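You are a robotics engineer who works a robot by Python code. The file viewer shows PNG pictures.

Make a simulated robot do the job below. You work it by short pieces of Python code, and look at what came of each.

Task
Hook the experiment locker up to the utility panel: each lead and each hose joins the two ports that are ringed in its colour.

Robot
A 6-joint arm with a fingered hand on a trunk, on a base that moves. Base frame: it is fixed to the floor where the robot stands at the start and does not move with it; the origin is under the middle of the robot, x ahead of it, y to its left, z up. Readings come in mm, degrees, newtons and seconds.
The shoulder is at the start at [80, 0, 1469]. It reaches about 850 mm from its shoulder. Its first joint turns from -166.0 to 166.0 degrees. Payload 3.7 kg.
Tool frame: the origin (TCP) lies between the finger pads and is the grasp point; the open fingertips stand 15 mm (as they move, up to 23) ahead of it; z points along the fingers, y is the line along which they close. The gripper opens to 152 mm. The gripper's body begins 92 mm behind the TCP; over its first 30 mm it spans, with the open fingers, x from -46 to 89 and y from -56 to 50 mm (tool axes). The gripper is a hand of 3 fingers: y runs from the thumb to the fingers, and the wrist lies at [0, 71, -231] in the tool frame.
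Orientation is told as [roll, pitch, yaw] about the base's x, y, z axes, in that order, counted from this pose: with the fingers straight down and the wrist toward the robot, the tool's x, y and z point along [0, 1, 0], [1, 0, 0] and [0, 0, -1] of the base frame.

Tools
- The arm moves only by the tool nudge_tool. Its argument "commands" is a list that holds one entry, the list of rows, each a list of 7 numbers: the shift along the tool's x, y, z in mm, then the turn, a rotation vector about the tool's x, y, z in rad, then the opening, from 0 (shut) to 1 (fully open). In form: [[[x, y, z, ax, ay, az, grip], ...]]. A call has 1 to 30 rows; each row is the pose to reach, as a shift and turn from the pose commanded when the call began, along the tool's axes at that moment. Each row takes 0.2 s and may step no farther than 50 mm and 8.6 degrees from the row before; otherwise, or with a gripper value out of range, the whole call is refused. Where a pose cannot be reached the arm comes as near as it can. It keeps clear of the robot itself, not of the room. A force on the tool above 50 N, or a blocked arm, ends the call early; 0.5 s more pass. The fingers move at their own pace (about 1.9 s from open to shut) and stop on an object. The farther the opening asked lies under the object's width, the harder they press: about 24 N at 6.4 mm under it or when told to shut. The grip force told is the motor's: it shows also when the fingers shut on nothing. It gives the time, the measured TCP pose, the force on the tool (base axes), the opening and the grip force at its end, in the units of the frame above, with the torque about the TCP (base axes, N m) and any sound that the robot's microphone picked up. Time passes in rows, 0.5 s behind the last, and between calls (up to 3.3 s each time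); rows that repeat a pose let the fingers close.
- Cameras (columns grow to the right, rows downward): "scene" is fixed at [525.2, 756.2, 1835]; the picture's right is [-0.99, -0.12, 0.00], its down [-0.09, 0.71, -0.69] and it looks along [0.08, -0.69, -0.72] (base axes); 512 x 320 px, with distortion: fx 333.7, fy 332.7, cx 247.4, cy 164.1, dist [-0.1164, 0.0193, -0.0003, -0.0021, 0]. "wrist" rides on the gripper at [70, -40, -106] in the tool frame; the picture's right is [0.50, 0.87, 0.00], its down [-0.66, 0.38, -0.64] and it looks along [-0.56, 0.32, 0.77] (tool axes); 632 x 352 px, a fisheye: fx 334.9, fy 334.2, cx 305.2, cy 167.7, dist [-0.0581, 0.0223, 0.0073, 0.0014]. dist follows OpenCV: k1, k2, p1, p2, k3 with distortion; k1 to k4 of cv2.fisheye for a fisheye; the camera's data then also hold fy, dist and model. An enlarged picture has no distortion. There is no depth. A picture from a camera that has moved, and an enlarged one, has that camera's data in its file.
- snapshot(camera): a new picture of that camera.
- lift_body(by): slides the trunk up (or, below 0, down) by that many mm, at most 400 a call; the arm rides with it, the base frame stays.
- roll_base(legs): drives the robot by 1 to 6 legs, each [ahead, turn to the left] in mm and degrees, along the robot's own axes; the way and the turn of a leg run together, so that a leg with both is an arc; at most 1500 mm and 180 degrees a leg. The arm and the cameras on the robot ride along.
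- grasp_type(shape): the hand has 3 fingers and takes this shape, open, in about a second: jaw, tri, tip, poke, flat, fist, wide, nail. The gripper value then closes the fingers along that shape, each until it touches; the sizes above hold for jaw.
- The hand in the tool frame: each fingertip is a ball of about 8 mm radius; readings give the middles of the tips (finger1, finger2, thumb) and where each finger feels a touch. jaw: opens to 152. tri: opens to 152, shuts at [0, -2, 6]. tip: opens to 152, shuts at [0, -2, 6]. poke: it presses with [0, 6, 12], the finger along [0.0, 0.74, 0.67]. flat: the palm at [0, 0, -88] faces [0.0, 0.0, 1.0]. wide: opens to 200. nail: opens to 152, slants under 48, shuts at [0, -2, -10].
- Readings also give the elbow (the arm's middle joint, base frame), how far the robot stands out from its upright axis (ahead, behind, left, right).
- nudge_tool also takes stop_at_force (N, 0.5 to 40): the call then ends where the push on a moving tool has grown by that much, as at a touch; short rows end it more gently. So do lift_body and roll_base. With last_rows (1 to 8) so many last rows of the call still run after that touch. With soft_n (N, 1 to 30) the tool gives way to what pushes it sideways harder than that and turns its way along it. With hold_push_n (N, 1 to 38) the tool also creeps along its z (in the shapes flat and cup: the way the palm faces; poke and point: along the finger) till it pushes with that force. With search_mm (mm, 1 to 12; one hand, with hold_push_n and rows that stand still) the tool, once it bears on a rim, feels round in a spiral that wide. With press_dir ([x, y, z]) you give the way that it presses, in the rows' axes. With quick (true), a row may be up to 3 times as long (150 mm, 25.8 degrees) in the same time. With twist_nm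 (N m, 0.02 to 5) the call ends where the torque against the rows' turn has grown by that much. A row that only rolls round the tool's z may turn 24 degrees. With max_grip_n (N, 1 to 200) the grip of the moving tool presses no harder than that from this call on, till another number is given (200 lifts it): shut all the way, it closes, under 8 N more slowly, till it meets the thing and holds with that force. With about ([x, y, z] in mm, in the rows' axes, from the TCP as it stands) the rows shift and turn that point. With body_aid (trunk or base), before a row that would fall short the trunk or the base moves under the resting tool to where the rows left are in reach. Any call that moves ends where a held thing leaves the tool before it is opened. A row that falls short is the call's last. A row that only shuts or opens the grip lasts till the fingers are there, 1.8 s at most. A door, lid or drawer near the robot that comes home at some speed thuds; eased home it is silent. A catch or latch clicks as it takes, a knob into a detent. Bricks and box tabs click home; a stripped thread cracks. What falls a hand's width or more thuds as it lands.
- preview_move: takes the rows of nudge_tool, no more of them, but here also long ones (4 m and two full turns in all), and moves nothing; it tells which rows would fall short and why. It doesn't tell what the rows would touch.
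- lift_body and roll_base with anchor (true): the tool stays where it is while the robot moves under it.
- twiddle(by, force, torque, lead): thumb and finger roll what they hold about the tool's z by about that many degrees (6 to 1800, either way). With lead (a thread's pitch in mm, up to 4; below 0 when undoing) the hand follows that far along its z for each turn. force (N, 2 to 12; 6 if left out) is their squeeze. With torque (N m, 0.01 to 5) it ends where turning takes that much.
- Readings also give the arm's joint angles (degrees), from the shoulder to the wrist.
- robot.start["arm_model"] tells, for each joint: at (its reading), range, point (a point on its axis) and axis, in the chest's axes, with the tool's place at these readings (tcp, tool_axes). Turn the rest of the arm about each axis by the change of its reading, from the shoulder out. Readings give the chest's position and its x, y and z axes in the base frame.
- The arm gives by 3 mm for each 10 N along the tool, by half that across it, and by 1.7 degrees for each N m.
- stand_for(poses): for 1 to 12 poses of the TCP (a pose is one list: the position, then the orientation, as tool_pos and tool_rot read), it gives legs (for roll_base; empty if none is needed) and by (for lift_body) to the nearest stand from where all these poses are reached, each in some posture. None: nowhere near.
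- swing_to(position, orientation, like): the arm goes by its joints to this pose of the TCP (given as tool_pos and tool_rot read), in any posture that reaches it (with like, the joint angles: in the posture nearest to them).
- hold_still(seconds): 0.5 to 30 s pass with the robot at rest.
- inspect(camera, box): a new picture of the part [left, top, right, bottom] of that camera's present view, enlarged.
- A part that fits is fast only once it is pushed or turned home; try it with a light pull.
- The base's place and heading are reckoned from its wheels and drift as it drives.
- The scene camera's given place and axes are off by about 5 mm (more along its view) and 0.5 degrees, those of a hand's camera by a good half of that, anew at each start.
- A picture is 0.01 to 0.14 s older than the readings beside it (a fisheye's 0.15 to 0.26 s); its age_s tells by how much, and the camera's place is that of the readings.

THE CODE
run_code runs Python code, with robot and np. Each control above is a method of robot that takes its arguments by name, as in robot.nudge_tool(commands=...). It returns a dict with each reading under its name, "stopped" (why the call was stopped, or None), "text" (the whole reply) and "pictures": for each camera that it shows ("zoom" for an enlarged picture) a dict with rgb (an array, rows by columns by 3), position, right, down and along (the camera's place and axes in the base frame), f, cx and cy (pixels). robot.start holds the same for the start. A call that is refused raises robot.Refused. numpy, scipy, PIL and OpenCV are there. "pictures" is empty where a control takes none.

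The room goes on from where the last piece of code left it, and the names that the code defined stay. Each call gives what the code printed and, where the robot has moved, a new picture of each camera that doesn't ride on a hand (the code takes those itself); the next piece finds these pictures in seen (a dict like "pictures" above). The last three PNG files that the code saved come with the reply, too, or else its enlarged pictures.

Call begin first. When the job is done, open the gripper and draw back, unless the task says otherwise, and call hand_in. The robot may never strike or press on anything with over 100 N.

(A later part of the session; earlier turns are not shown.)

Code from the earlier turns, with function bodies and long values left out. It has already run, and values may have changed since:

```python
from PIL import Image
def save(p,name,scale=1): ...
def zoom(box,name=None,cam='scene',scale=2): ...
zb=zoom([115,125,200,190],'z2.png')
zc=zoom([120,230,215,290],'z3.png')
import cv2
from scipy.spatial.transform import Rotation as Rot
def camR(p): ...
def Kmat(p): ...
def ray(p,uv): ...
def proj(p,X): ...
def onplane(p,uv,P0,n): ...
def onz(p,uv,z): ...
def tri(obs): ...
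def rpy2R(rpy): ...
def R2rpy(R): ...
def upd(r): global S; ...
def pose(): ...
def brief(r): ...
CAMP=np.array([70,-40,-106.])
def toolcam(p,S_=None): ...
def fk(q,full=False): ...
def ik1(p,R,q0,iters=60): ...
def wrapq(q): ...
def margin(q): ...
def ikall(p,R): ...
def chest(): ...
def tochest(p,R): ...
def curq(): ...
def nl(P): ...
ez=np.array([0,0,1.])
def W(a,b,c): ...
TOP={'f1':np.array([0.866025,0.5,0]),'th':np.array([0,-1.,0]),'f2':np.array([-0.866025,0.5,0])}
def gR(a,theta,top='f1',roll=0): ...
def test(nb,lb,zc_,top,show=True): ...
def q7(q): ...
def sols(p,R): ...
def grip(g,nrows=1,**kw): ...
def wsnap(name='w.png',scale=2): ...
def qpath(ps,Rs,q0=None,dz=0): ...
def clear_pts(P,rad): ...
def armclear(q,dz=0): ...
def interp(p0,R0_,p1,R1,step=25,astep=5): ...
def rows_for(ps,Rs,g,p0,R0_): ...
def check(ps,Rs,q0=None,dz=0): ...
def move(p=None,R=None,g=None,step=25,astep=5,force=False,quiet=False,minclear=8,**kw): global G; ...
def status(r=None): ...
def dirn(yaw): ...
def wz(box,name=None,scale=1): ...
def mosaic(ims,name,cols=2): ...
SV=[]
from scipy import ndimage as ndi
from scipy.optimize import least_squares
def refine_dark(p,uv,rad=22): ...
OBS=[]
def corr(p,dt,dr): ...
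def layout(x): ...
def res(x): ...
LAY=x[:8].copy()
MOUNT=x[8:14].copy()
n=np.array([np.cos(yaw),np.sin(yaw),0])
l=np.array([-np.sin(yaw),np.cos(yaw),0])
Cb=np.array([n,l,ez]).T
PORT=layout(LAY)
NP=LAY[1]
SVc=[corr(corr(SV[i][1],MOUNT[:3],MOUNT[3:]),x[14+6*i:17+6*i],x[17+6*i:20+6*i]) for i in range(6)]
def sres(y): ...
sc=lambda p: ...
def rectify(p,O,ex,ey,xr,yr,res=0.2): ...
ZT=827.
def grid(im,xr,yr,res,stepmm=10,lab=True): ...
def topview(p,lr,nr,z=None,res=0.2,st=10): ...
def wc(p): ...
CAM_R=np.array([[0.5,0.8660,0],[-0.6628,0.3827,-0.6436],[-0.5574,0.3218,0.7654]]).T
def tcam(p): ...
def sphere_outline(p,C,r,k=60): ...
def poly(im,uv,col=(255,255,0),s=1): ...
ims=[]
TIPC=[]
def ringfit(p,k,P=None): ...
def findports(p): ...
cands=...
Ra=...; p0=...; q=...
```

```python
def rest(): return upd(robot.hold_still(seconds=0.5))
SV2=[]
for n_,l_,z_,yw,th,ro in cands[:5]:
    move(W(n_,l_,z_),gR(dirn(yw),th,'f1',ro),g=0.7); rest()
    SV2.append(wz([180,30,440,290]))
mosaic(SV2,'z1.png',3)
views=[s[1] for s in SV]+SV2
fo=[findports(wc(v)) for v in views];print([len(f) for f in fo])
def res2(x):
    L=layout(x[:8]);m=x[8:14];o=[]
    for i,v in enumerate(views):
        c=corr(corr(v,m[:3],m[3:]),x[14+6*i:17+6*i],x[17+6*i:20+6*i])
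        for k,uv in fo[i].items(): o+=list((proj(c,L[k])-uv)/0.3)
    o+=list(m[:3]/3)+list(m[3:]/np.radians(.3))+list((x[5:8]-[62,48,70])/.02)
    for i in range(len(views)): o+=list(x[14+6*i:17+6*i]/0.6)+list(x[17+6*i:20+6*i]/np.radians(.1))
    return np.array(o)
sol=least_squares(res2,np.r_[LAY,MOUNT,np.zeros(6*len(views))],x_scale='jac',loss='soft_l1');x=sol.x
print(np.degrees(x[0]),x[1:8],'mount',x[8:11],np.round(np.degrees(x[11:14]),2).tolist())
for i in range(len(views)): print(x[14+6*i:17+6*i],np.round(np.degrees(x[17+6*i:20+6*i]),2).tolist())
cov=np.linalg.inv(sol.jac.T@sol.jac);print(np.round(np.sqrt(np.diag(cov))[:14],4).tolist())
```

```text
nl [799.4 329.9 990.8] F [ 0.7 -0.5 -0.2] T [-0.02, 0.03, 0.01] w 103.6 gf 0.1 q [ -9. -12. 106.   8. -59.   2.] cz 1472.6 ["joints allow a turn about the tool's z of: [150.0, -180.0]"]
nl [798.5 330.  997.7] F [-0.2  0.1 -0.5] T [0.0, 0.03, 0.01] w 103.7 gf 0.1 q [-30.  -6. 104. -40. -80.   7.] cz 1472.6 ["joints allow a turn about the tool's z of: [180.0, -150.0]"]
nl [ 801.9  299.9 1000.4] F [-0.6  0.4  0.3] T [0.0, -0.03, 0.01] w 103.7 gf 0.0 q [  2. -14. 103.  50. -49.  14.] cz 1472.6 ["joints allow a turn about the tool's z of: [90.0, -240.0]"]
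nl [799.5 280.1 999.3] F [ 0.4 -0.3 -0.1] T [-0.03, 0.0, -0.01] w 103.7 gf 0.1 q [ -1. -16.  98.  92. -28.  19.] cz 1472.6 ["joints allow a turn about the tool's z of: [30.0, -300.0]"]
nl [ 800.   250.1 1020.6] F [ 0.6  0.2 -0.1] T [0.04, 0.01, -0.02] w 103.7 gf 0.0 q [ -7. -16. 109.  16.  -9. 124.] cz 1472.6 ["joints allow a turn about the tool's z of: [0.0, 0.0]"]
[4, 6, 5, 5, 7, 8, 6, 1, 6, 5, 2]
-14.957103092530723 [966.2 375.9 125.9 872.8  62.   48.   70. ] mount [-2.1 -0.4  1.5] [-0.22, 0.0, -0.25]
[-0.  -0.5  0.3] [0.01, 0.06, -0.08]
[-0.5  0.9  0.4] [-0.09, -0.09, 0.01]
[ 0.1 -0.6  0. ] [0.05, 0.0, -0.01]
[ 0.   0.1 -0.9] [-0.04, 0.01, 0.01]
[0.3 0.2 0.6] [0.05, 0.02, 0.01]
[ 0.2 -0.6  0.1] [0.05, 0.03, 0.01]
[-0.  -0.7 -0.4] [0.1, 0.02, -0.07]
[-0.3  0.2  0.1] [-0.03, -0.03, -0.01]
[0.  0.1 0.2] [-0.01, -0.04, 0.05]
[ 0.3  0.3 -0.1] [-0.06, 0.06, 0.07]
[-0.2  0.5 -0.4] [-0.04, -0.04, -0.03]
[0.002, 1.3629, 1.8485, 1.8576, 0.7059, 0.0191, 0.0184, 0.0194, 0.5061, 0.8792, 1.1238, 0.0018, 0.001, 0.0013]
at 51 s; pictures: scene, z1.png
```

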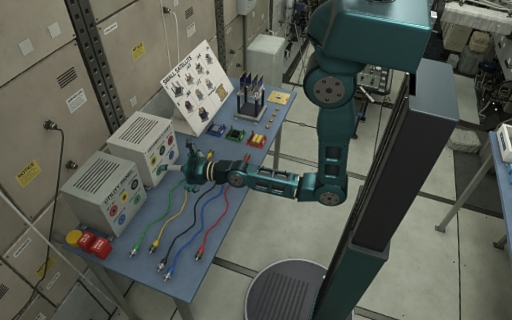

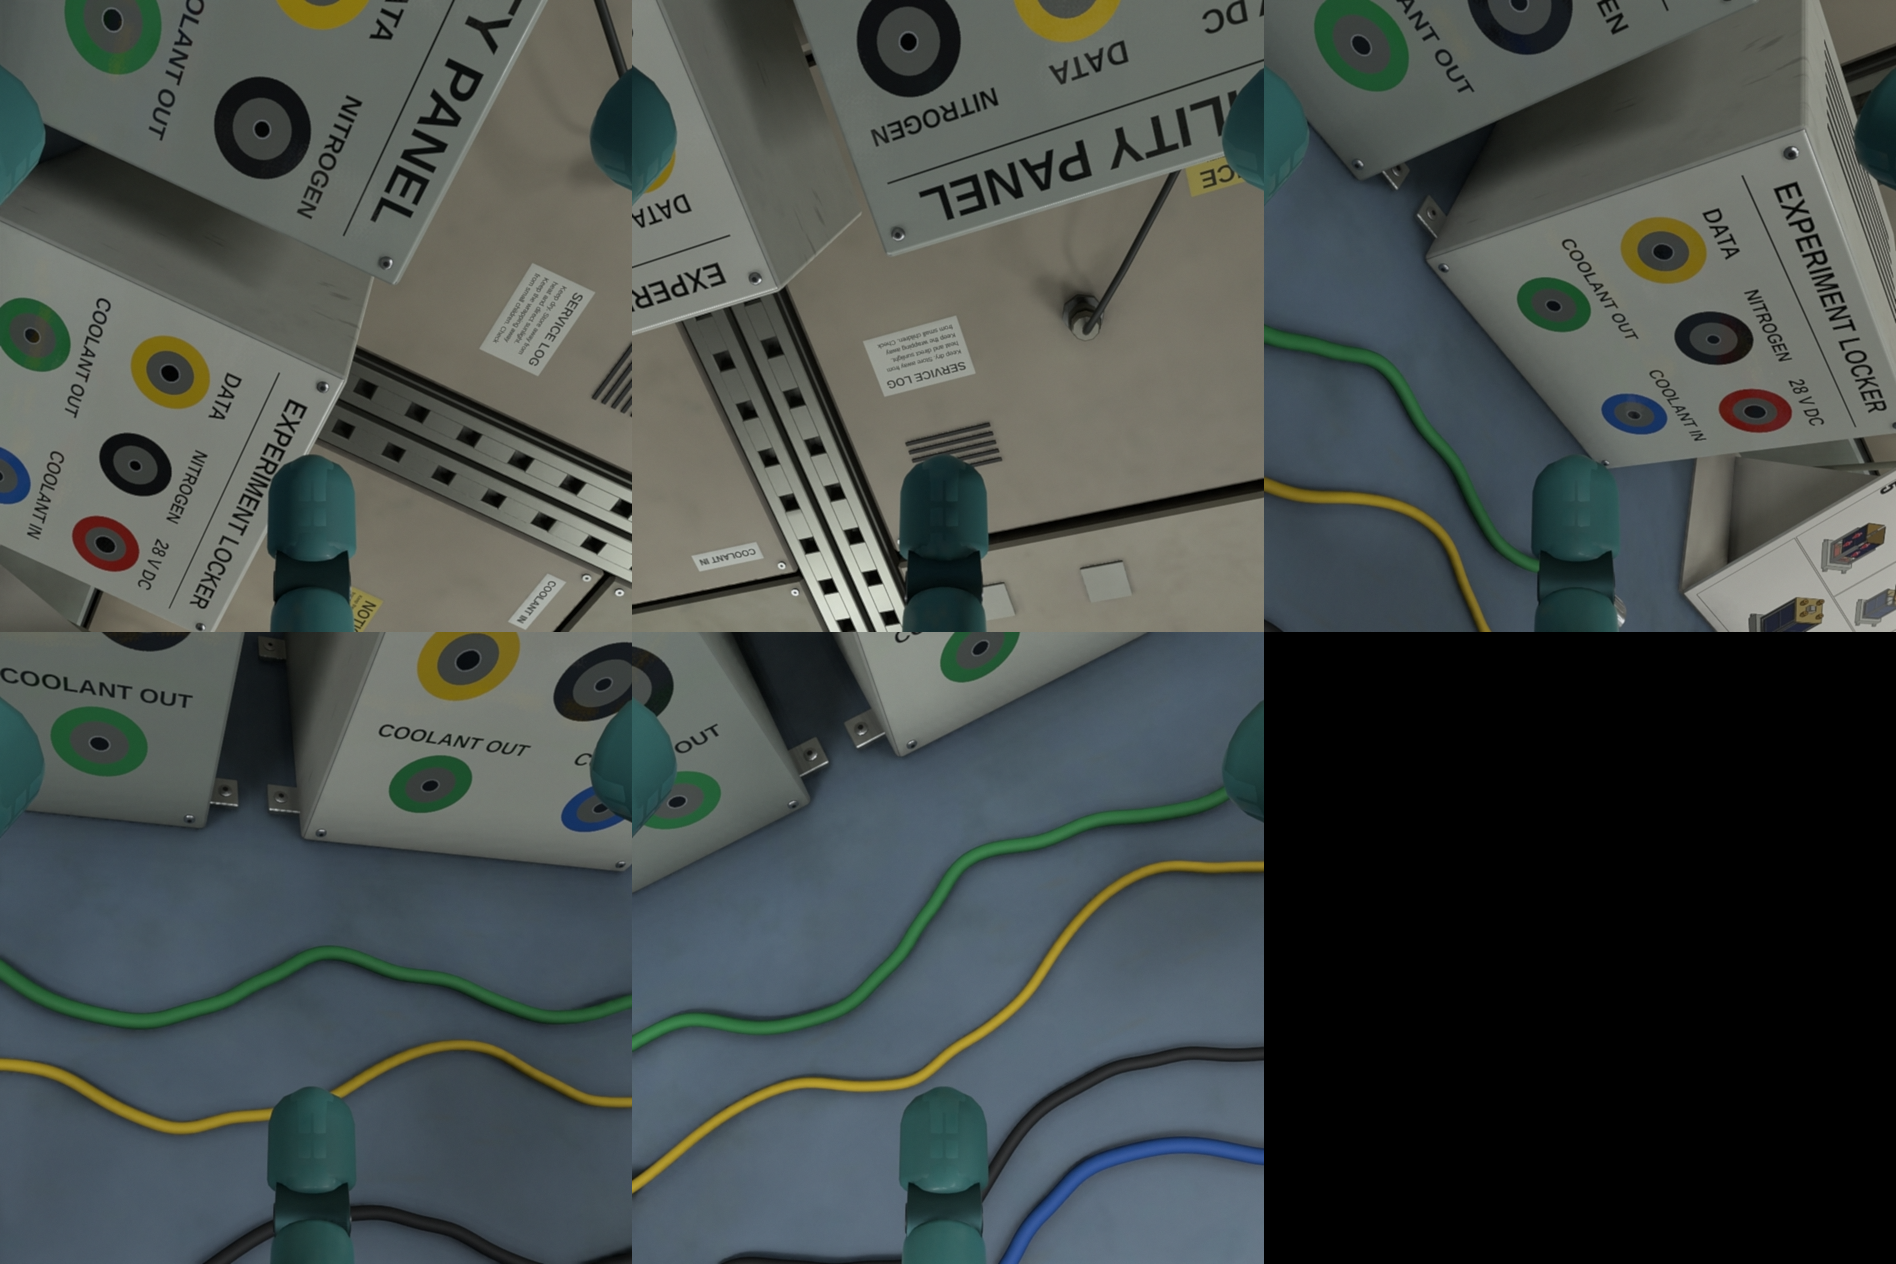

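```python
LAY=x[:8].copy(); MOUNT=x[8:14].copy()
def setframe():
    global n,l,Cb,PORT,NP,ZT
    yaw=LAY[0]; n=np.array([np.cos(yaw),np.sin(yaw),0]); l=np.array([-np.sin(yaw),np.cos(yaw),0]); Cb=np.array([n,l,ez]).T
    PORT=layout(LAY); NP=LAY[1]; ZT=LAY[4]-48
setframe()
VC=[corr(corr(v,MOUNT[:3],MOUNT[3:]),x[14+6*i:17+6*i],x[17+6*i:20+6*i]) for i,v in enumerate(views)]
SC=least_squares(sres,np.zeros(6),x_scale='jac').x
DIM=dict(rc=11.6,lc=19.,rb=10.,lb=33.,lk=45.,rk=4.2,lp=12.)
PIN=dict(red=5.5,yellow=4.,black=2.7,blue=3.5,green=3.5)
def perp(a):
    u=np.cross(a,[0.01,0.02,1.]);u/=np.linalg.norm(u);return u,np.cross(a,u)
def plug_contours(p,P,a,col,D=None):
    """visible 3-d contour pieces; P: middle of collar face, a: forward axis"""
    D=D or DIM;c=p['position']-P;sc_=c@a;cp=c-sc_*a;d=np.linalg.norm(cp);u=cp/d;v=np.cross(a,u)
    segs=[(D['lp']-.6,PIN[col],0,PIN[col],'pin'),(-.6,D['rc'],-D['lc']+.6,D['rc'],'collar'),(-D['lc'],D['rb'],-D['lb'],D['rb'],'body'),(-D['lb'],D['rb'],-D['lk'],D['rk'],'cone')]
    out=[]
    for s0_,r0,s1,r1,nm in segs:
        k=(r1-r0)/(s1-s0_); cs=(r0+k*(sc_-s0_))/d
        if abs(cs)>=1: continue
        for sg in(1,-1):
            e=cs*u+sg*np.sqrt(1-cs*cs)*v; t=np.linspace(0.05,.95,10)[:,None]
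            out.append((nm,P+(s0_+(s1-s0_)*t)*a+(r0+(r1-r0)*t)*e))
    def arc(s,r,t0,t1,nm,k=20):
        t=np.linspace(t0,t1,k)[:,None];out.append((nm,P+s*a+r*(np.cos(t)*u+np.sin(t)*v)))
    h=1.4
    if sc_<-D['lc']/2:
        arc(0,D['rc']-.3,-h,h,'front');arc(-D['lc'],D['rb'],-h,h,'junction');arc(D['lp'],PIN[col]-.3,-h,h,'tip',8)
    else:
        arc(0,D['rc']-.3,-h,h,'front');arc(0,D['rc']-.3,np.pi-h,np.pi+h,'front2');arc(-D['lc'],D['rc']-.3,-h,h,'junction');arc(D['lp'],PIN[col]-.3,np.pi-h,np.pi+h,'tip',8)
    return out
def hidden(p,X,P,a,D=None):
    D=D or DIM;t=np.linspace(1.5,40,40)
    d=p['position']-X;d/=np.linalg.norm(d,axis=1)[:,None]
    Y=X[:,None]+t[None,:,None]*d[:,None]-P;s=Y@a;r=np.linalg.norm(Y-s[...,None]*a,axis=2)
    R=np.interp(s,[-D['lk']-.01,-D['lk'],-D['lb'],-D['lc']-.01,-D['lc'],0,.01],[0,D['rk'],D['rb'],D['rb'],D['rc'],D['rc'],0])
    return (r<R-.45).any(1)
def overlay(p,P,a,col,size=420,half=42):
    c=proj(p,P-16*a);s=np.linalg.norm(p['position']-P);k=size/(2*half*p['f']/((P-p['position'])@p['along']))
    M=np.array([[k,0,size/2-k*c[0]],[0,k,size/2-k*c[1]]]);im=cv2.warpAffine(p['rgb'],M,(size,size),flags=cv2.INTER_CUBIC)
    im=(255*(im/255.)**0.75).astype(np.uint8)
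    for nm,X in plug_contours(p,P,a,col):
        uv=proj(p,X)@M[:,:2].T+M[:,2]
        for (u,v),hd in zip(uv,hidden(p,X,P,a)):
            if not hd: cv2.circle(im,(int(u*16),int(v*16)),16,(255,0,255),-1,cv2.LINE_AA,4)
    return im
def edgepts(p,P,a,col,rng,mask=None):
    im=cv2.GaussianBlur(np.sqrt(p['rgb'].astype(np.float32)*255),(0,0),0.8);out=[]
    ppm=p['f']/((P-p['position'])@p['along']);ts=np.arange(-rng*ppm,rng*ppm+.01,.25)
    for j,(nm,X) in enumerate(plug_contours(p,P,a,col)):
        uv=proj(p,X);tg=np.gradient(uv,axis=0);tg/=np.linalg.norm(tg,axis=1)[:,None]+1e-9;nr=np.c_[-tg[:,1],tg[:,0]];hd=hidden(p,X,P,a)
        Sx=(uv[:,None]+ts[None,:,None]*nr[:,None]).astype(np.float32)
        f=lambda o:cv2.remap(im,Sx[...,0]+o*nr[:,None,0].astype(np.float32),Sx[...,1]+o*nr[:,None,1].astype(np.float32),cv2.INTER_LINEAR)
        E=np.linalg.norm(f(.7)-f(-.7),axis=2);Ew=np.minimum(E,25+E*.2)*np.exp(-(ts/(rng*ppm))**2*.7)
        for i in range(len(uv)):
            b=Ew[i].argmax();q=uv[i]+ts[b]*nr[i]
            if hd[i] or E[i,b]<5 or b in(0,len(ts)-1) or q.min()<2 or q[0]>im.shape[1]-3 or q[1]>im.shape[0]-3: continue
            if mask is not None and mask[int(q[1]),int(q[0])]: continue
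            out.append((j,i,q,nr[i],ppm))
    return out
def fitplug(ps,P,a,col,masks=None,rngs=(3,2,1.2,.8,.6),flat=False,dims=(),prior=None):
    P=np.array(P,float);a=np.array(a,float)/np.linalg.norm(a);masks=masks or [None]*len(ps)
    for rng in rngs:
        E=[edgepts(p,P,a,col,rng,m) for p,m in zip(ps,masks)];u,v=perp(a);C=P-15*a
        def un(y):
            a2=a+y[3]/30*u+y[4]/30*v;a2/=np.linalg.norm(a2);D=dict(DIM)
            for k,dv in zip(dims,y[5:]): D[k]+=dv
            return C+y[:3]+15*a2,a2,D
        def f(y):
            P2,a2,D=un(y);o=[]
            for p,e in zip(ps,E):
                cs=[proj(p,X) for _,X in plug_contours(p,P2,a2,col,D)]
                o+=[(cs[j][i]-q)@nr/ppm if j<len(cs) and i<len(cs[j]) else 1. for j,i,q,nr,ppm in e]
            o+=list(y*0.03)
            if flat: o+=[(P2[2]-10*a2[2]-ZT-11.6)*.3]*10+[a2[2]*6]*10
            if prior: o+=list(prior(P2,a2))
            return np.array(o)
        so=least_squares(f,np.zeros(5+len(dims)),loss='cauchy',f_scale=rng/4);P,a,D=un(so.x)
        if dims: DIM.update(D)
    m=sum(len(e) for e in E);rr=np.abs(so.fun[:m])
    return P,a,(m,round(float(np.median(rr)),2))
P,a,e=fitplug([sc(zc)],W(876,512,ZT+11.6),l,'green',flat=True);print(nl(P),nl(a*100),e)
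P2,a2,e=fitplug([VC[0]],W(876,1,ZT+11.6),-l,'green',flat=True);print(nl(P2),nl(a2*100),e)
mosaic([overlay(sc(zc),P,a,'green',600),overlay(VC[0],P2,a2,'green',600)],'z1.png')
```

```text
[875.3 513.3 836.2] [  0.5 100.   -0.9] (135, 0.1)
[876.7   1.5 835.8] [  9.7 -99.3  -6.4] (107, 0.09)
at 51 s; pictures: z1.png
```

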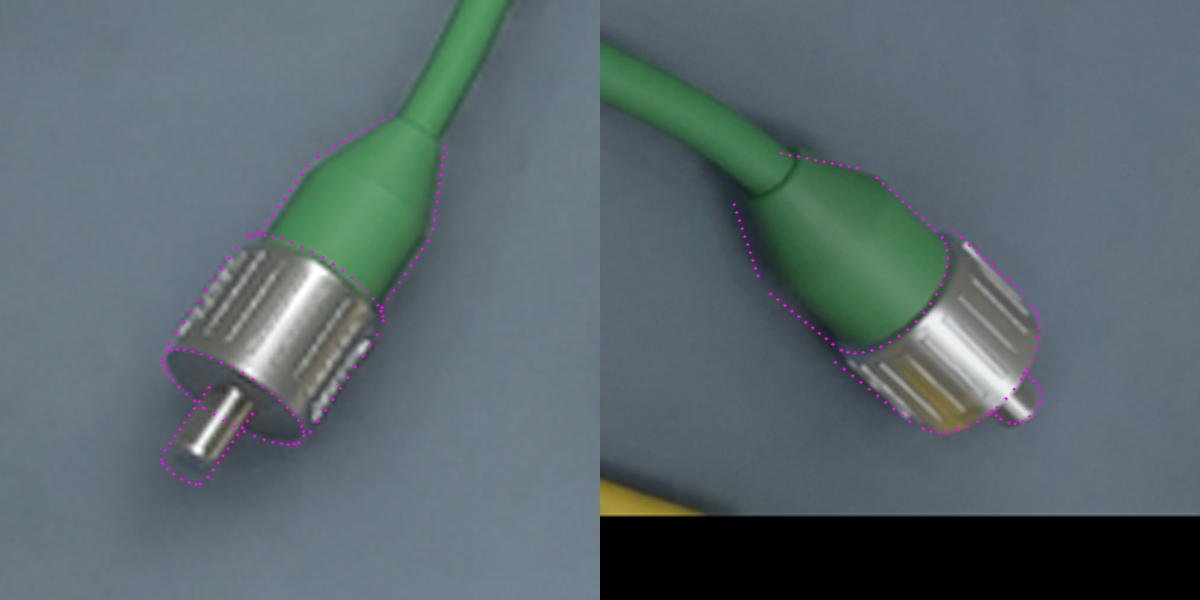

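```python
def grasp_pose(P,a,theta=32,top='f1',yawoff=0,s2=22.,h2=-1.0,roll=0):
    """side finger tips s2 behind the collar face and h2 above the plug axis"""
    ah=np.array([a[0],a[1],0]);ah/=np.linalg.norm(ah)
    b=Rot.from_rotvec(ez*np.radians(yawoff)).apply(ah);R=gR(b,theta,top,roll)
    mid=P-s2*a+h2*ez
    return mid-R@(np.array([0,0,6.])-11.0*TOP[top]),R
def planscan(way,dzs,q0s=None):
    for dz in dzs:
        pc,Rc=tochest(*way[0])
        for q in ikall(pc-[0,0,4+dz],Rc):
            if margin(q)<0: continue
            ps=[way[0][0]];Rs=[way[0][1]]
            for (a0,b0),(a1,b1) in zip(way[:-1],way[1:]):
                u,v=interp(a0,b0,a1,b1);ps+=u;Rs+=v
            qs=qpath(ps,Rs,q,dz);Q=np.array([x for x,_ in qs])
            print('cz',round(chest()[0][2]+dz),q.round(),check(ps,Rs,q,dz),'maxstep',np.abs(np.diff(Q,axis=0)).max().round() if len(Q)>1 else 0)
Pg=W(876,1.5,ZT+11.6);ag=dirn(-86)
pg,Rg=grasp_pose(Pg,ag,32,'f1',yawoff=10)
pi_,Ri=grasp_pose(PORT['Lgreen'],n,32,'f1')
way=[(pg+70*ez,Rg),(pg,Rg),(pg+60*ez,Rg),(pi_-50*n+10*ez,Ri),(pi_,Ri)]
planscan(way,[-100,-150,-200,-250])
```

```text
cz 1373 [ 10.  18.  82. -15. -55. 112.] {'ok': True, 'margin': np.float64(33.4), 'clear': array([192., 156., 123.,  83.,  30.,  14.]), 'qend': array([ 19.,  20.,  71.,  45., -75.,  17.])} maxstep 7.0
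cz 1323 [ 10.  19.  92. -14. -65. 109.] {'ok': True, 'margin': np.float64(25.8), 'clear': array([147., 129., 123.,  83.,  30.,  14.]), 'qend': array([ 19.,  20.,  82.,  43., -83.,  25.])} maxstep 6.0
cz 1273 [ 10.  22.  99. -13. -75. 106.] {'ok': True, 'margin': np.float64(18.4), 'clear': array([103., 105., 123.,  83.,  30.,  14.]), 'qend': array([ 19.,  22.,  91.,  43., -91.,  32.])} maxstep 5.0
cz 1223 [ 10.  25. 104. -12. -84. 104.] {'ok': True, 'margin': np.float64(11.3), 'clear': array([ 60.,  83., 123.,  83.,  30.,  14.]), 'qend': array([ 19.,  25.,  98.,  43., -98.,  39.])} maxstep 4.0
at 51 s; pictures: none, as the robot has not moved
```

```python
G=0.28
move(W(800,250,1040),gR(dirn(-20),32),g=0.28)
move(W(830,60,1070),Rg)
r=upd(robot.lift_body(by=-120));status(r)
move(pg+70*ez,Rg);rest()
w=wsnap('w.png')
def szoom(X,half=45,name=None):
    s=sc(robot.start['pictures']['scene']);c=proj(s,X);h=half*s['f']/((X-s['position'])@s['along']);h=max(h,14)
    z=robot.inspect(camera='scene',box=[float(c[0]-h*1.6),float(c[1]-h),float(c[0]+h*1.6),float(c[1]+h)])['pictures']['zoom']
    if name: save(z,name,2)
    return sc(z)
def wzoom(X,half=45):
    t,R=pose();p=dict(robot.start['pictures'].get('wrist',w));p['position']=t+R@CAMP;p['right'],p['down'],p['along']=(R@CAM_R).T
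    c=proj(wc(p),X);h=half*p['f']/np.linalg.norm(X-p['position'])
    c=np.clip(c,[h,h],[632-h,352-h])
    return wc(wz([float(c[0]-h),float(c[1]-h),float(c[0]+h),float(c[1]+h)]))
zw=wzoom(Pg-15*ag);zs=szoom(Pg-15*ag,70,'z2.png')
P,a,e=fitplug([zw,zs,VC[0]],Pg,ag,'green');print(nl(P),nl(a*100),e)
mosaic([overlay(p,P,a,'green',600) for p in(zw,zs,VC[0])],'z1.png',3)
```

```text
nl [ 800.2  249.8 1041.8] F [ 0.1 -0.7 -0.3] T [-0.03, -0.03, -0.01] w 42.2 gf 0.0 q [ -1.  -9. 120.  22. -69.  64.] cz 1472.6 ["joints allow a turn about the tool's z of: [60.0, -270.0]"]
nl [ 831.5   58.5 1068.4] F [-0.8 -0.   0.7] T [0.02, 0.01, 0.0] w 42.2 gf 0.1 q [  5.  11. 103. -16. -70. 112.] cz 1472.6 ["joints allow a turn about the tool's z of: [40.0, -70.0]"]
nl [831.7  59.2 950.9] F [0.2 0.1 0.3] T [0.0, 0.02, -0.02] w 42.2 gf 0.1 q [  5.  11. 104. -16. -70. 112.] cz 1352.8 []
nl [874.7  22.6 916.4] F [ 0.3 -0.8 -1. ] T [0.0, 0.0, -0.01] w 42.2 gf 0.1 q [ 10.  18.  86. -15. -59. 111.] cz 1352.8 ["joints allow a turn about the tool's z of: [40.0, -150.0]"]
[876.1   0.9 833. ] [  5.8 -98.7 -15.3] (144, 0.1)
at 61 s; pictures: scene, w.png, z2.png, z1.png
```

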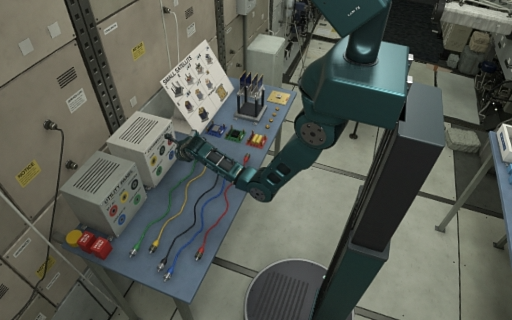

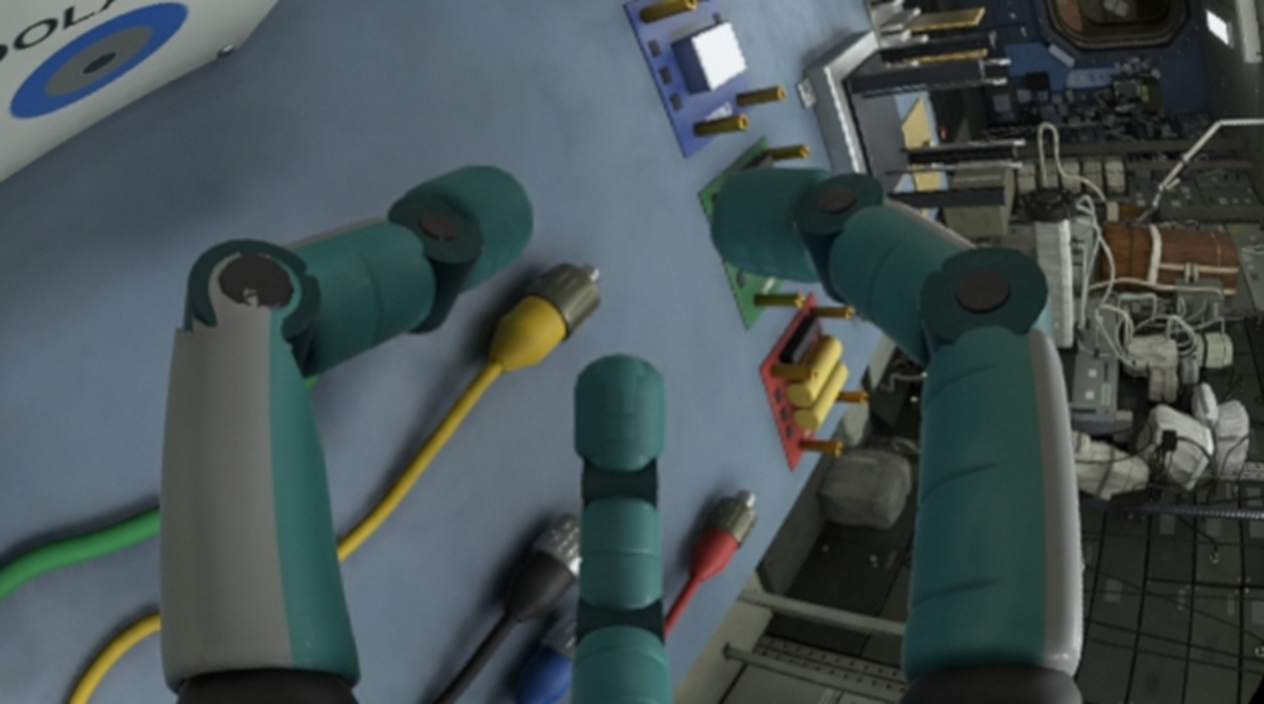

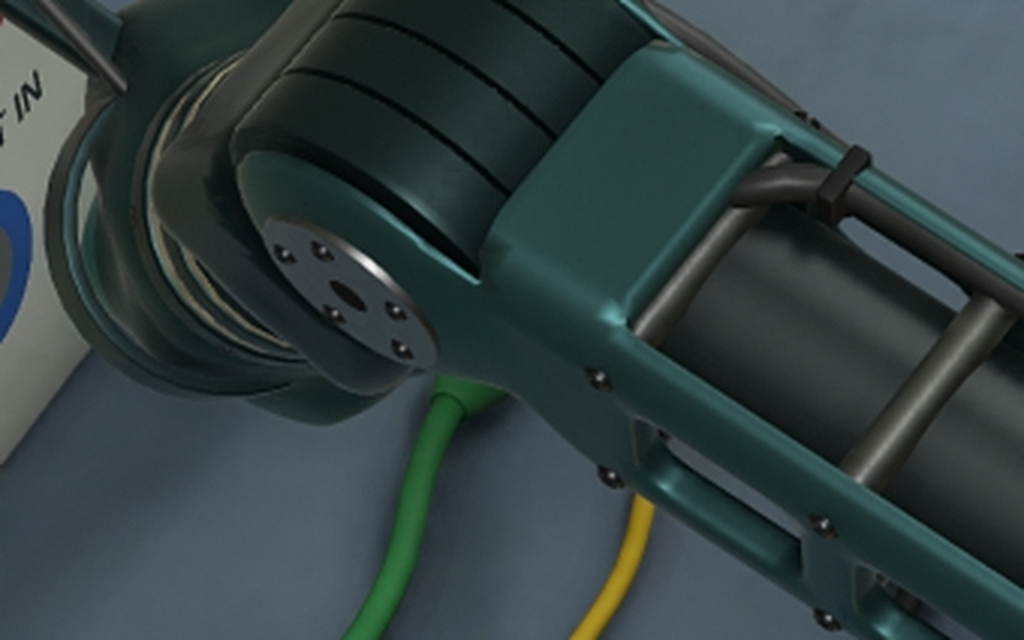

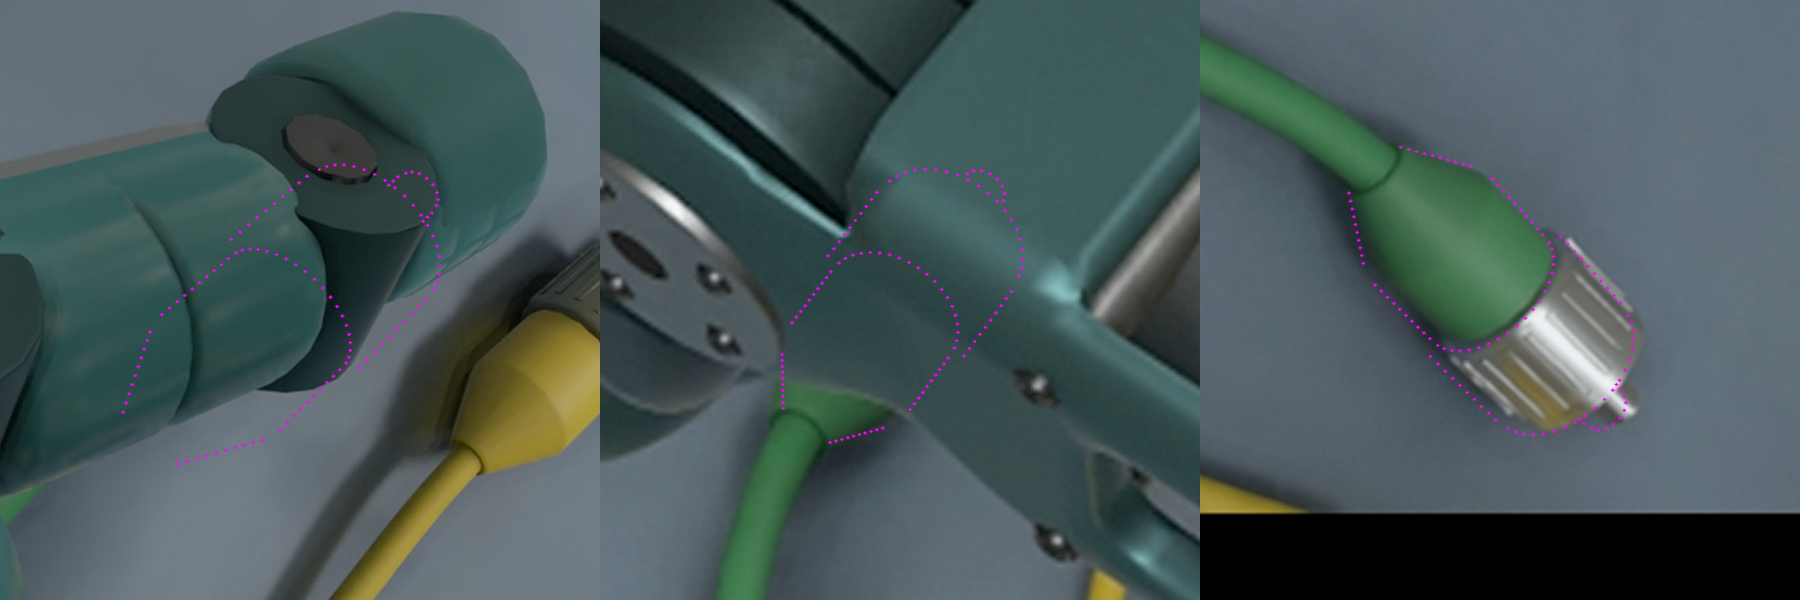

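```python
Py=W(836,-39,ZT+11.6)
zy=wzoom(Py+15*l,35)
move(pg+25*ez,Rg,step=12);rest()
zw=wzoom(Pg-15*ag,40)
Py=onz(zy,(430,230),ZT+11.6)
mosaic([zy,zw],'z2.png')
P,a,e=fitplug([zw,sc(zb)],Pg,ag,'green',flat=True);print(nl(P),nl(a*100),e)
mosaic([overlay(p,P,a,'green',600) for p in(zw,sc(zb),VC[0])],'z1.png',3)
```

```text
nl [875.1  21.8 874.5] F [-0.  -1.   0.3] T [0.01, 0.02, -0.01] w 42.2 gf 0.0 q [ 10.  18.  77. -17. -50. 114.] cz 1352.8 ["joints allow a turn about the tool's z of: [30.0, -110.0]"]
[875.8   3.7 836.7] [  6.3 -98.8 -14.4] (155, 0.07)
at 62 s; pictures: scene, z2.png, z1.png
```

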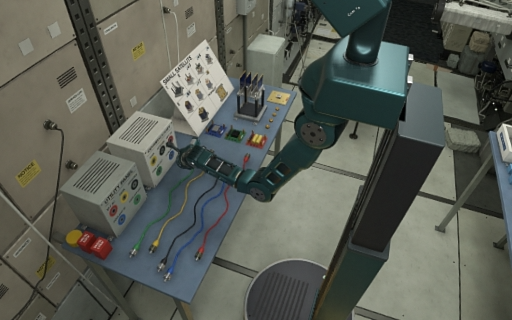

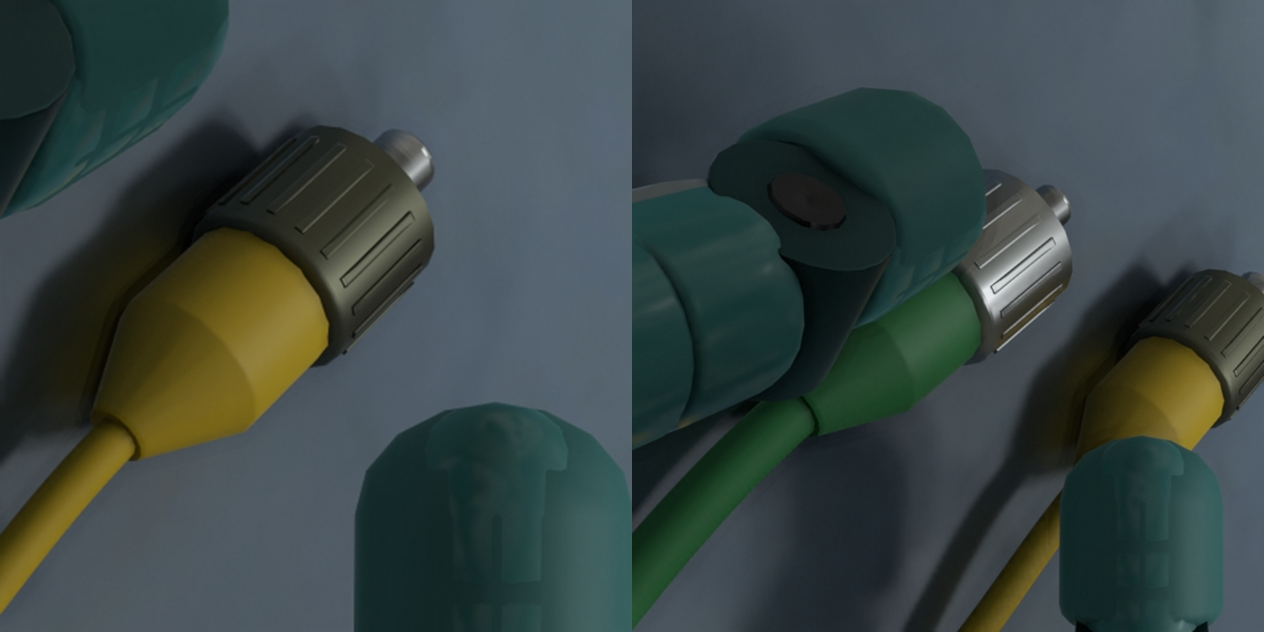

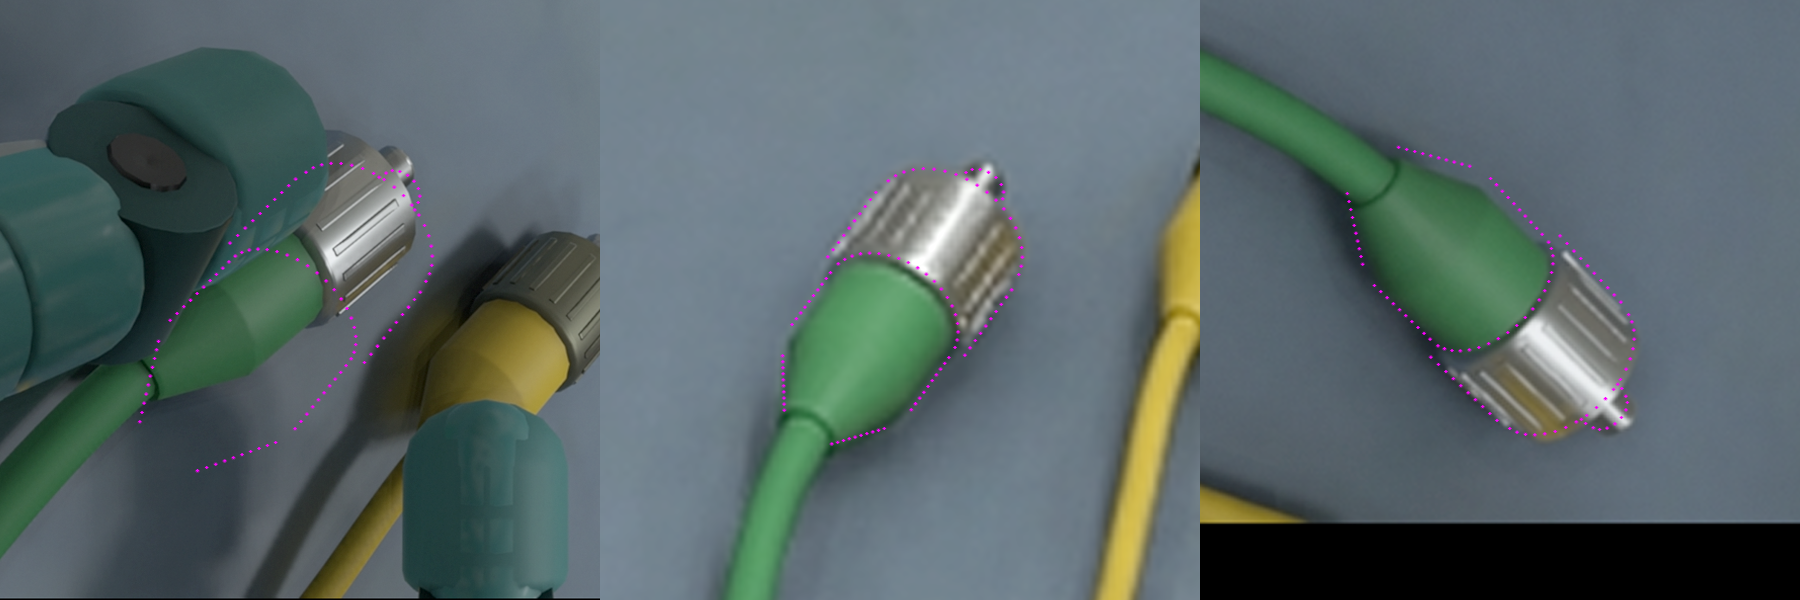

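```python
def ov2uv(p,P,a,uv,size=600,half=42):
    c=proj(p,P-16*a);k=size/(2*half*p['f']/((P-p['position'])@p['along']));return (np.array(uv)-size/2)/k+c
V=[zw,sc(zb),VC[0]]
for nm,uvs in [('cone',[(149,380),(808-600,432),(1378-1200,170)]),('tip',[(403,160),(990-600,172),(1624-1200,420)])]:
    X,e=tri([(p,ov2uv(p,P,a,uv)) for p,uv in zip(V,uvs)]);print(nm,nl(X),np.round(e,1))
    X,e=tri([(p,ov2uv(p,P,a,uv)) for p,uv in list(zip(V,uvs))[1:]]);print(nm,nl(X),np.round(e,1))
    print([nl(onz(p,ov2uv(p,P,a,uv),ZT+11.6)) for p,uv in zip(V,uvs)])
print(nl(zw['position']),nl(VC[0]['position']),ZT)
```

```text
cone [877.8  42.9 835. ] [0.9 0.8 0.8]
cone [877.1  44.2 836.1] [0.6 0.6]
[array([878.1,  42.6, 836.4]), array([876.2,  44.8, 836.4]), array([877.6,  44.1, 836.4])]
tip [878.7 -13.8 832.1] [0.1 0.2 0.2]
tip [877.7 -12.4 833.9] [0.1 0.1]
[array([880.4,  -9.7, 836.4]), array([876.2, -10. , 836.4]), array([876.4, -10.5, 836.4])]
[927.1 105.9 962.2] [ 733.3  175.6 1076.6] 824.825124148658
at 62 s; pictures: none, as the robot has not moved
```

```python
def fmask(p,dil=3):
    im=cv2.GaussianBlur(p['rgb'].astype(np.float32),(0,0),1.5);r_,g_,b_=im[...,0],im[...,1],im[...,2]
    m=((g_-r_)>0.17*g_)&((b_-r_)>0.55*(g_-r_))&((b_-g_)<0.12*g_)
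    m=ndi.binary_opening(m,iterations=2)
    return ndi.binary_dilation(m,iterations=dil)
def init2(p,uvcone,uvtip,z=None):
    z=ZT+10 if z is None else z
    c=onz(p,uvcone,z);t=onz(p,uvtip,z);a=(t-c)/np.linalg.norm(t-c);return c+DIM['lk']*a,a
Py,ay=init2(zy,(115,440),(408,158))
print(nl(Py),nl(ay*100))
Py,ay,e=fitplug([zy],Py,ay,'yellow',[fmask(zy)],rngs=(1.5,1,.8,.5));print(nl(Py),nl(ay*100),e)
P,a,e=fitplug(V,W(878.4,-1.6,833.5),-l,'green',[fmask(zw),None,None],rngs=(1.5,1,.8,.6));print(nl(P),nl(a*100),e)
mosaic([overlay(p,P,a,'green',600) for p in V]+[overlay(zy,Py,ay,'yellow',600,30),np.repeat(fmask(zw)[...,None],3,2).astype(np.uint8)*255],'z1.png',3)
```

```text
[842.5 -39.  834.8] [  4.  -99.9   0. ]
[837.3 -47.5 824.1] [  6.3 -99.6   6.5] (102, 0.07)
[880.1  -3.5 829.5] [  3.8 -99.6  -8.5] (272, 0.08)
at 62 s; pictures: z1.png
```

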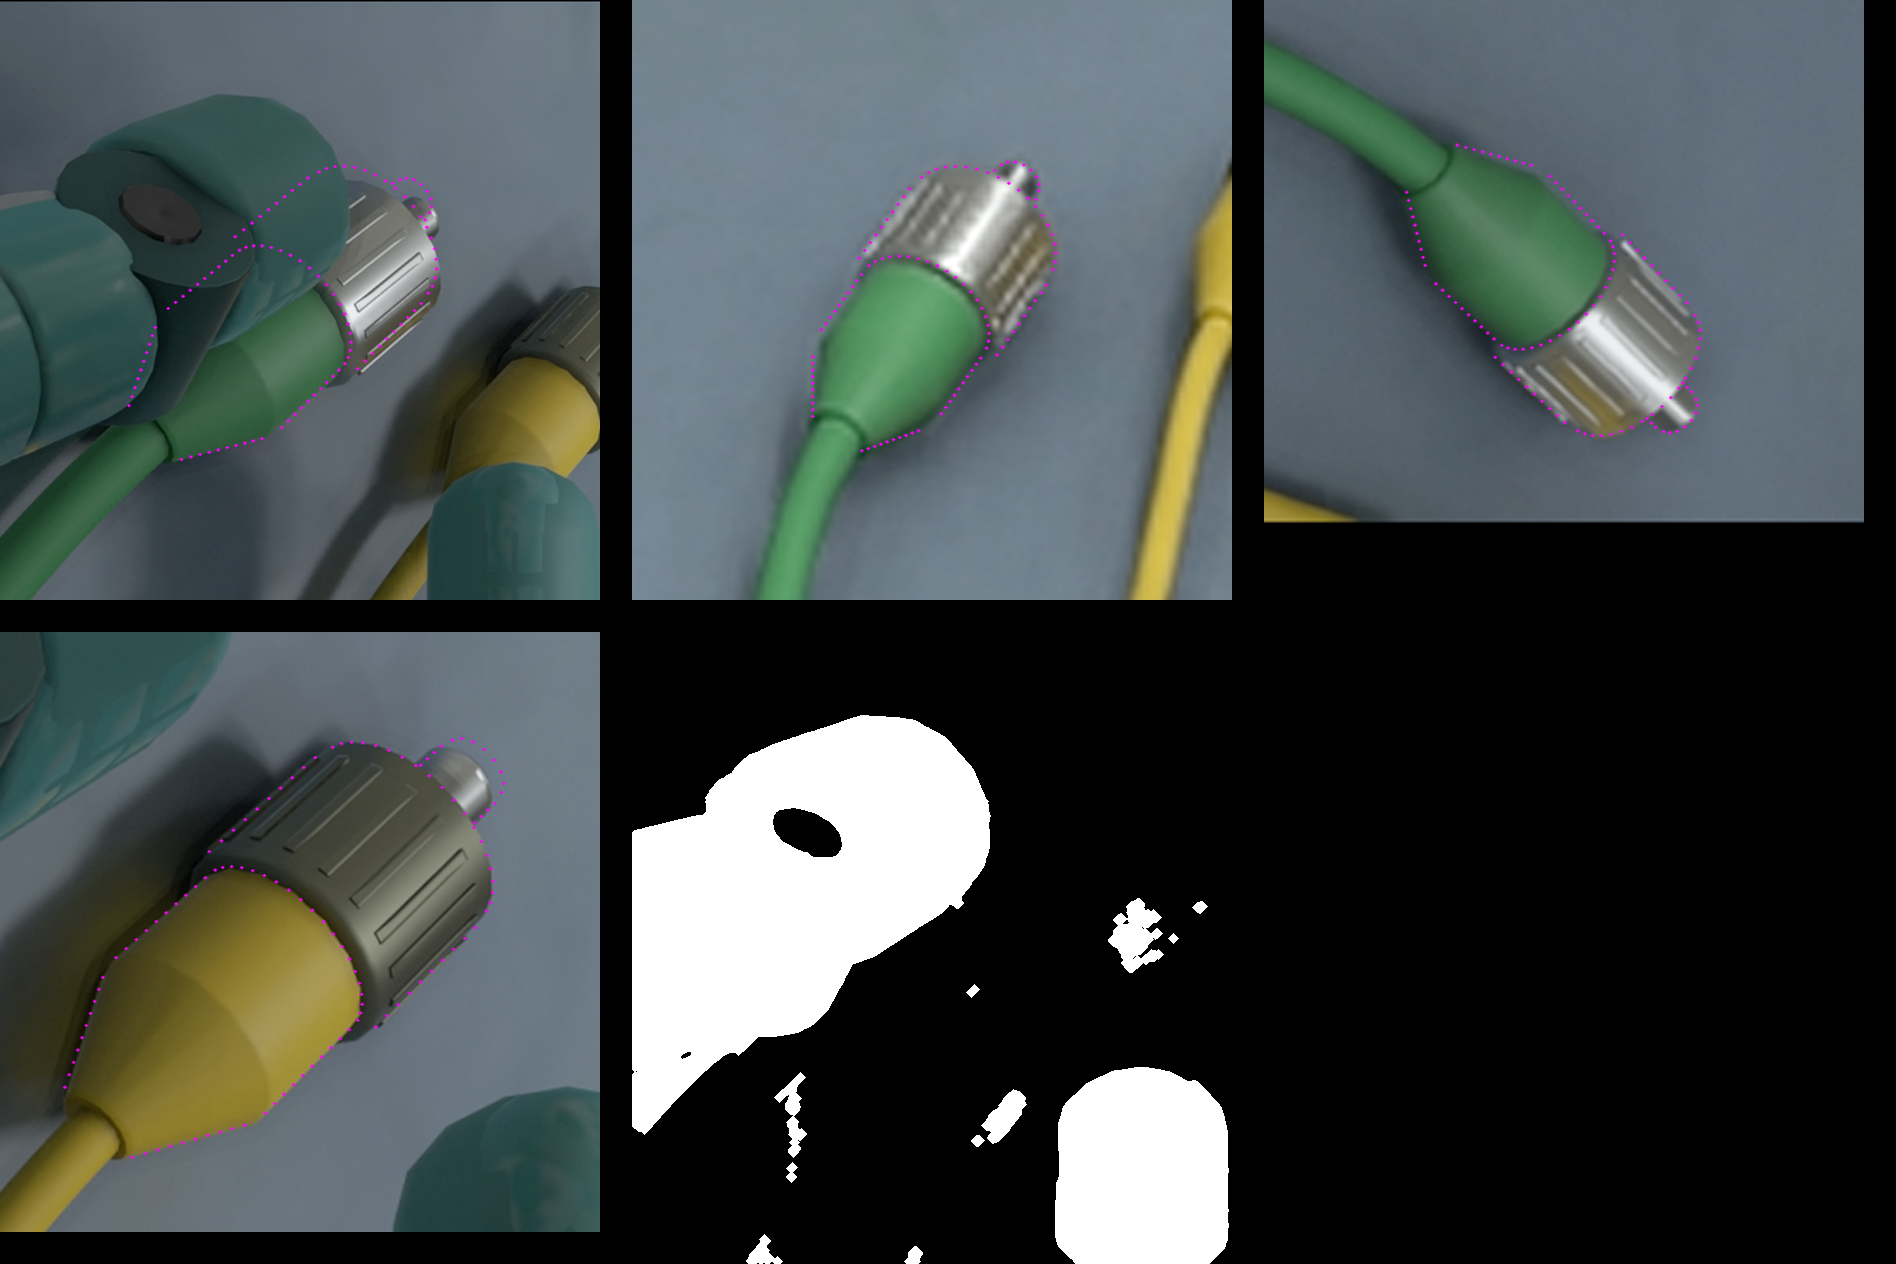

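```python
ims=[];LP={}
DIM.update(rc=11.,rb=9.4,lp=11)
for col,P0 in dict(blue=(723,543),black=(760,523),yellow=(820,474),red=(664,438),green=(875,513)).items():
    P0=W(*P0,ZT+11);z=szoom(P0-15*l,45)
    pr=lambda P,a:[(P[2]-ZT-11)*1]*10+[a[2]*30]*10
    P_,a_,e=fitplug([z],P0,l,col,rngs=(2.5,1.5,1),prior=pr)
    keep=dict(DIM)
    P_,a_,e=fitplug([z],P_,a_,col,rngs=(1.,.8,.6),prior=pr,dims=('rc','lc','rb','lb','lk','lp'))
    print(col,nl(P_),nl(a_*100),e,{k:round(float(v),1) for k,v in DIM.items()});ims.append(overlay(z,P_,a_,col,600,35));DIM.update(keep);LP[col]=(P_,a_)
mosaic(ims,'z1.png',3)
```

```text
blue [723.4 544.  835.8] [ -0.1 100.    0. ] (120, 0.04) {'rc': 11.1, 'lc': 18.0, 'rb': 9.5, 'lb': 31.7, 'lk': 44.4, 'rk': 4.2, 'lp': 10.4}
black [760.2 522.8 835.8] [  0.3 100.    0. ] (115, 0.03) {'rc': 11.2, 'lc': 18.0, 'rb': 9.4, 'lb': 31.8, 'lk': 43.2, 'rk': 4.2, 'lp': 10.6}
yellow [820.2 474.8 835.8] [-4.  99.9  0.1] (129, 0.05) {'rc': 10.9, 'lc': 18.1, 'rb': 9.2, 'lb': 32.2, 'lk': 42.4, 'rk': 4.2, 'lp': 10.4}
red [663.7 439.3 835.8] [-4.2 99.9  0.1] (134, 0.04) {'rc': 10.7, 'lc': 18.1, 'rb': 9.4, 'lb': 31.7, 'lk': 43.1, 'rk': 4.2, 'lp': 10.6}
green [875.2 513.  835.8] [ -0.2 100.   -0. ] (129, 0.05) {'rc': 11.2, 'lc': 17.9, 'rb': 9.4, 'lb': 31.9, 'lk': 44.6, 'rk': 4.2, 'lp': 10.1}
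at 62 s; pictures: z1.png
```

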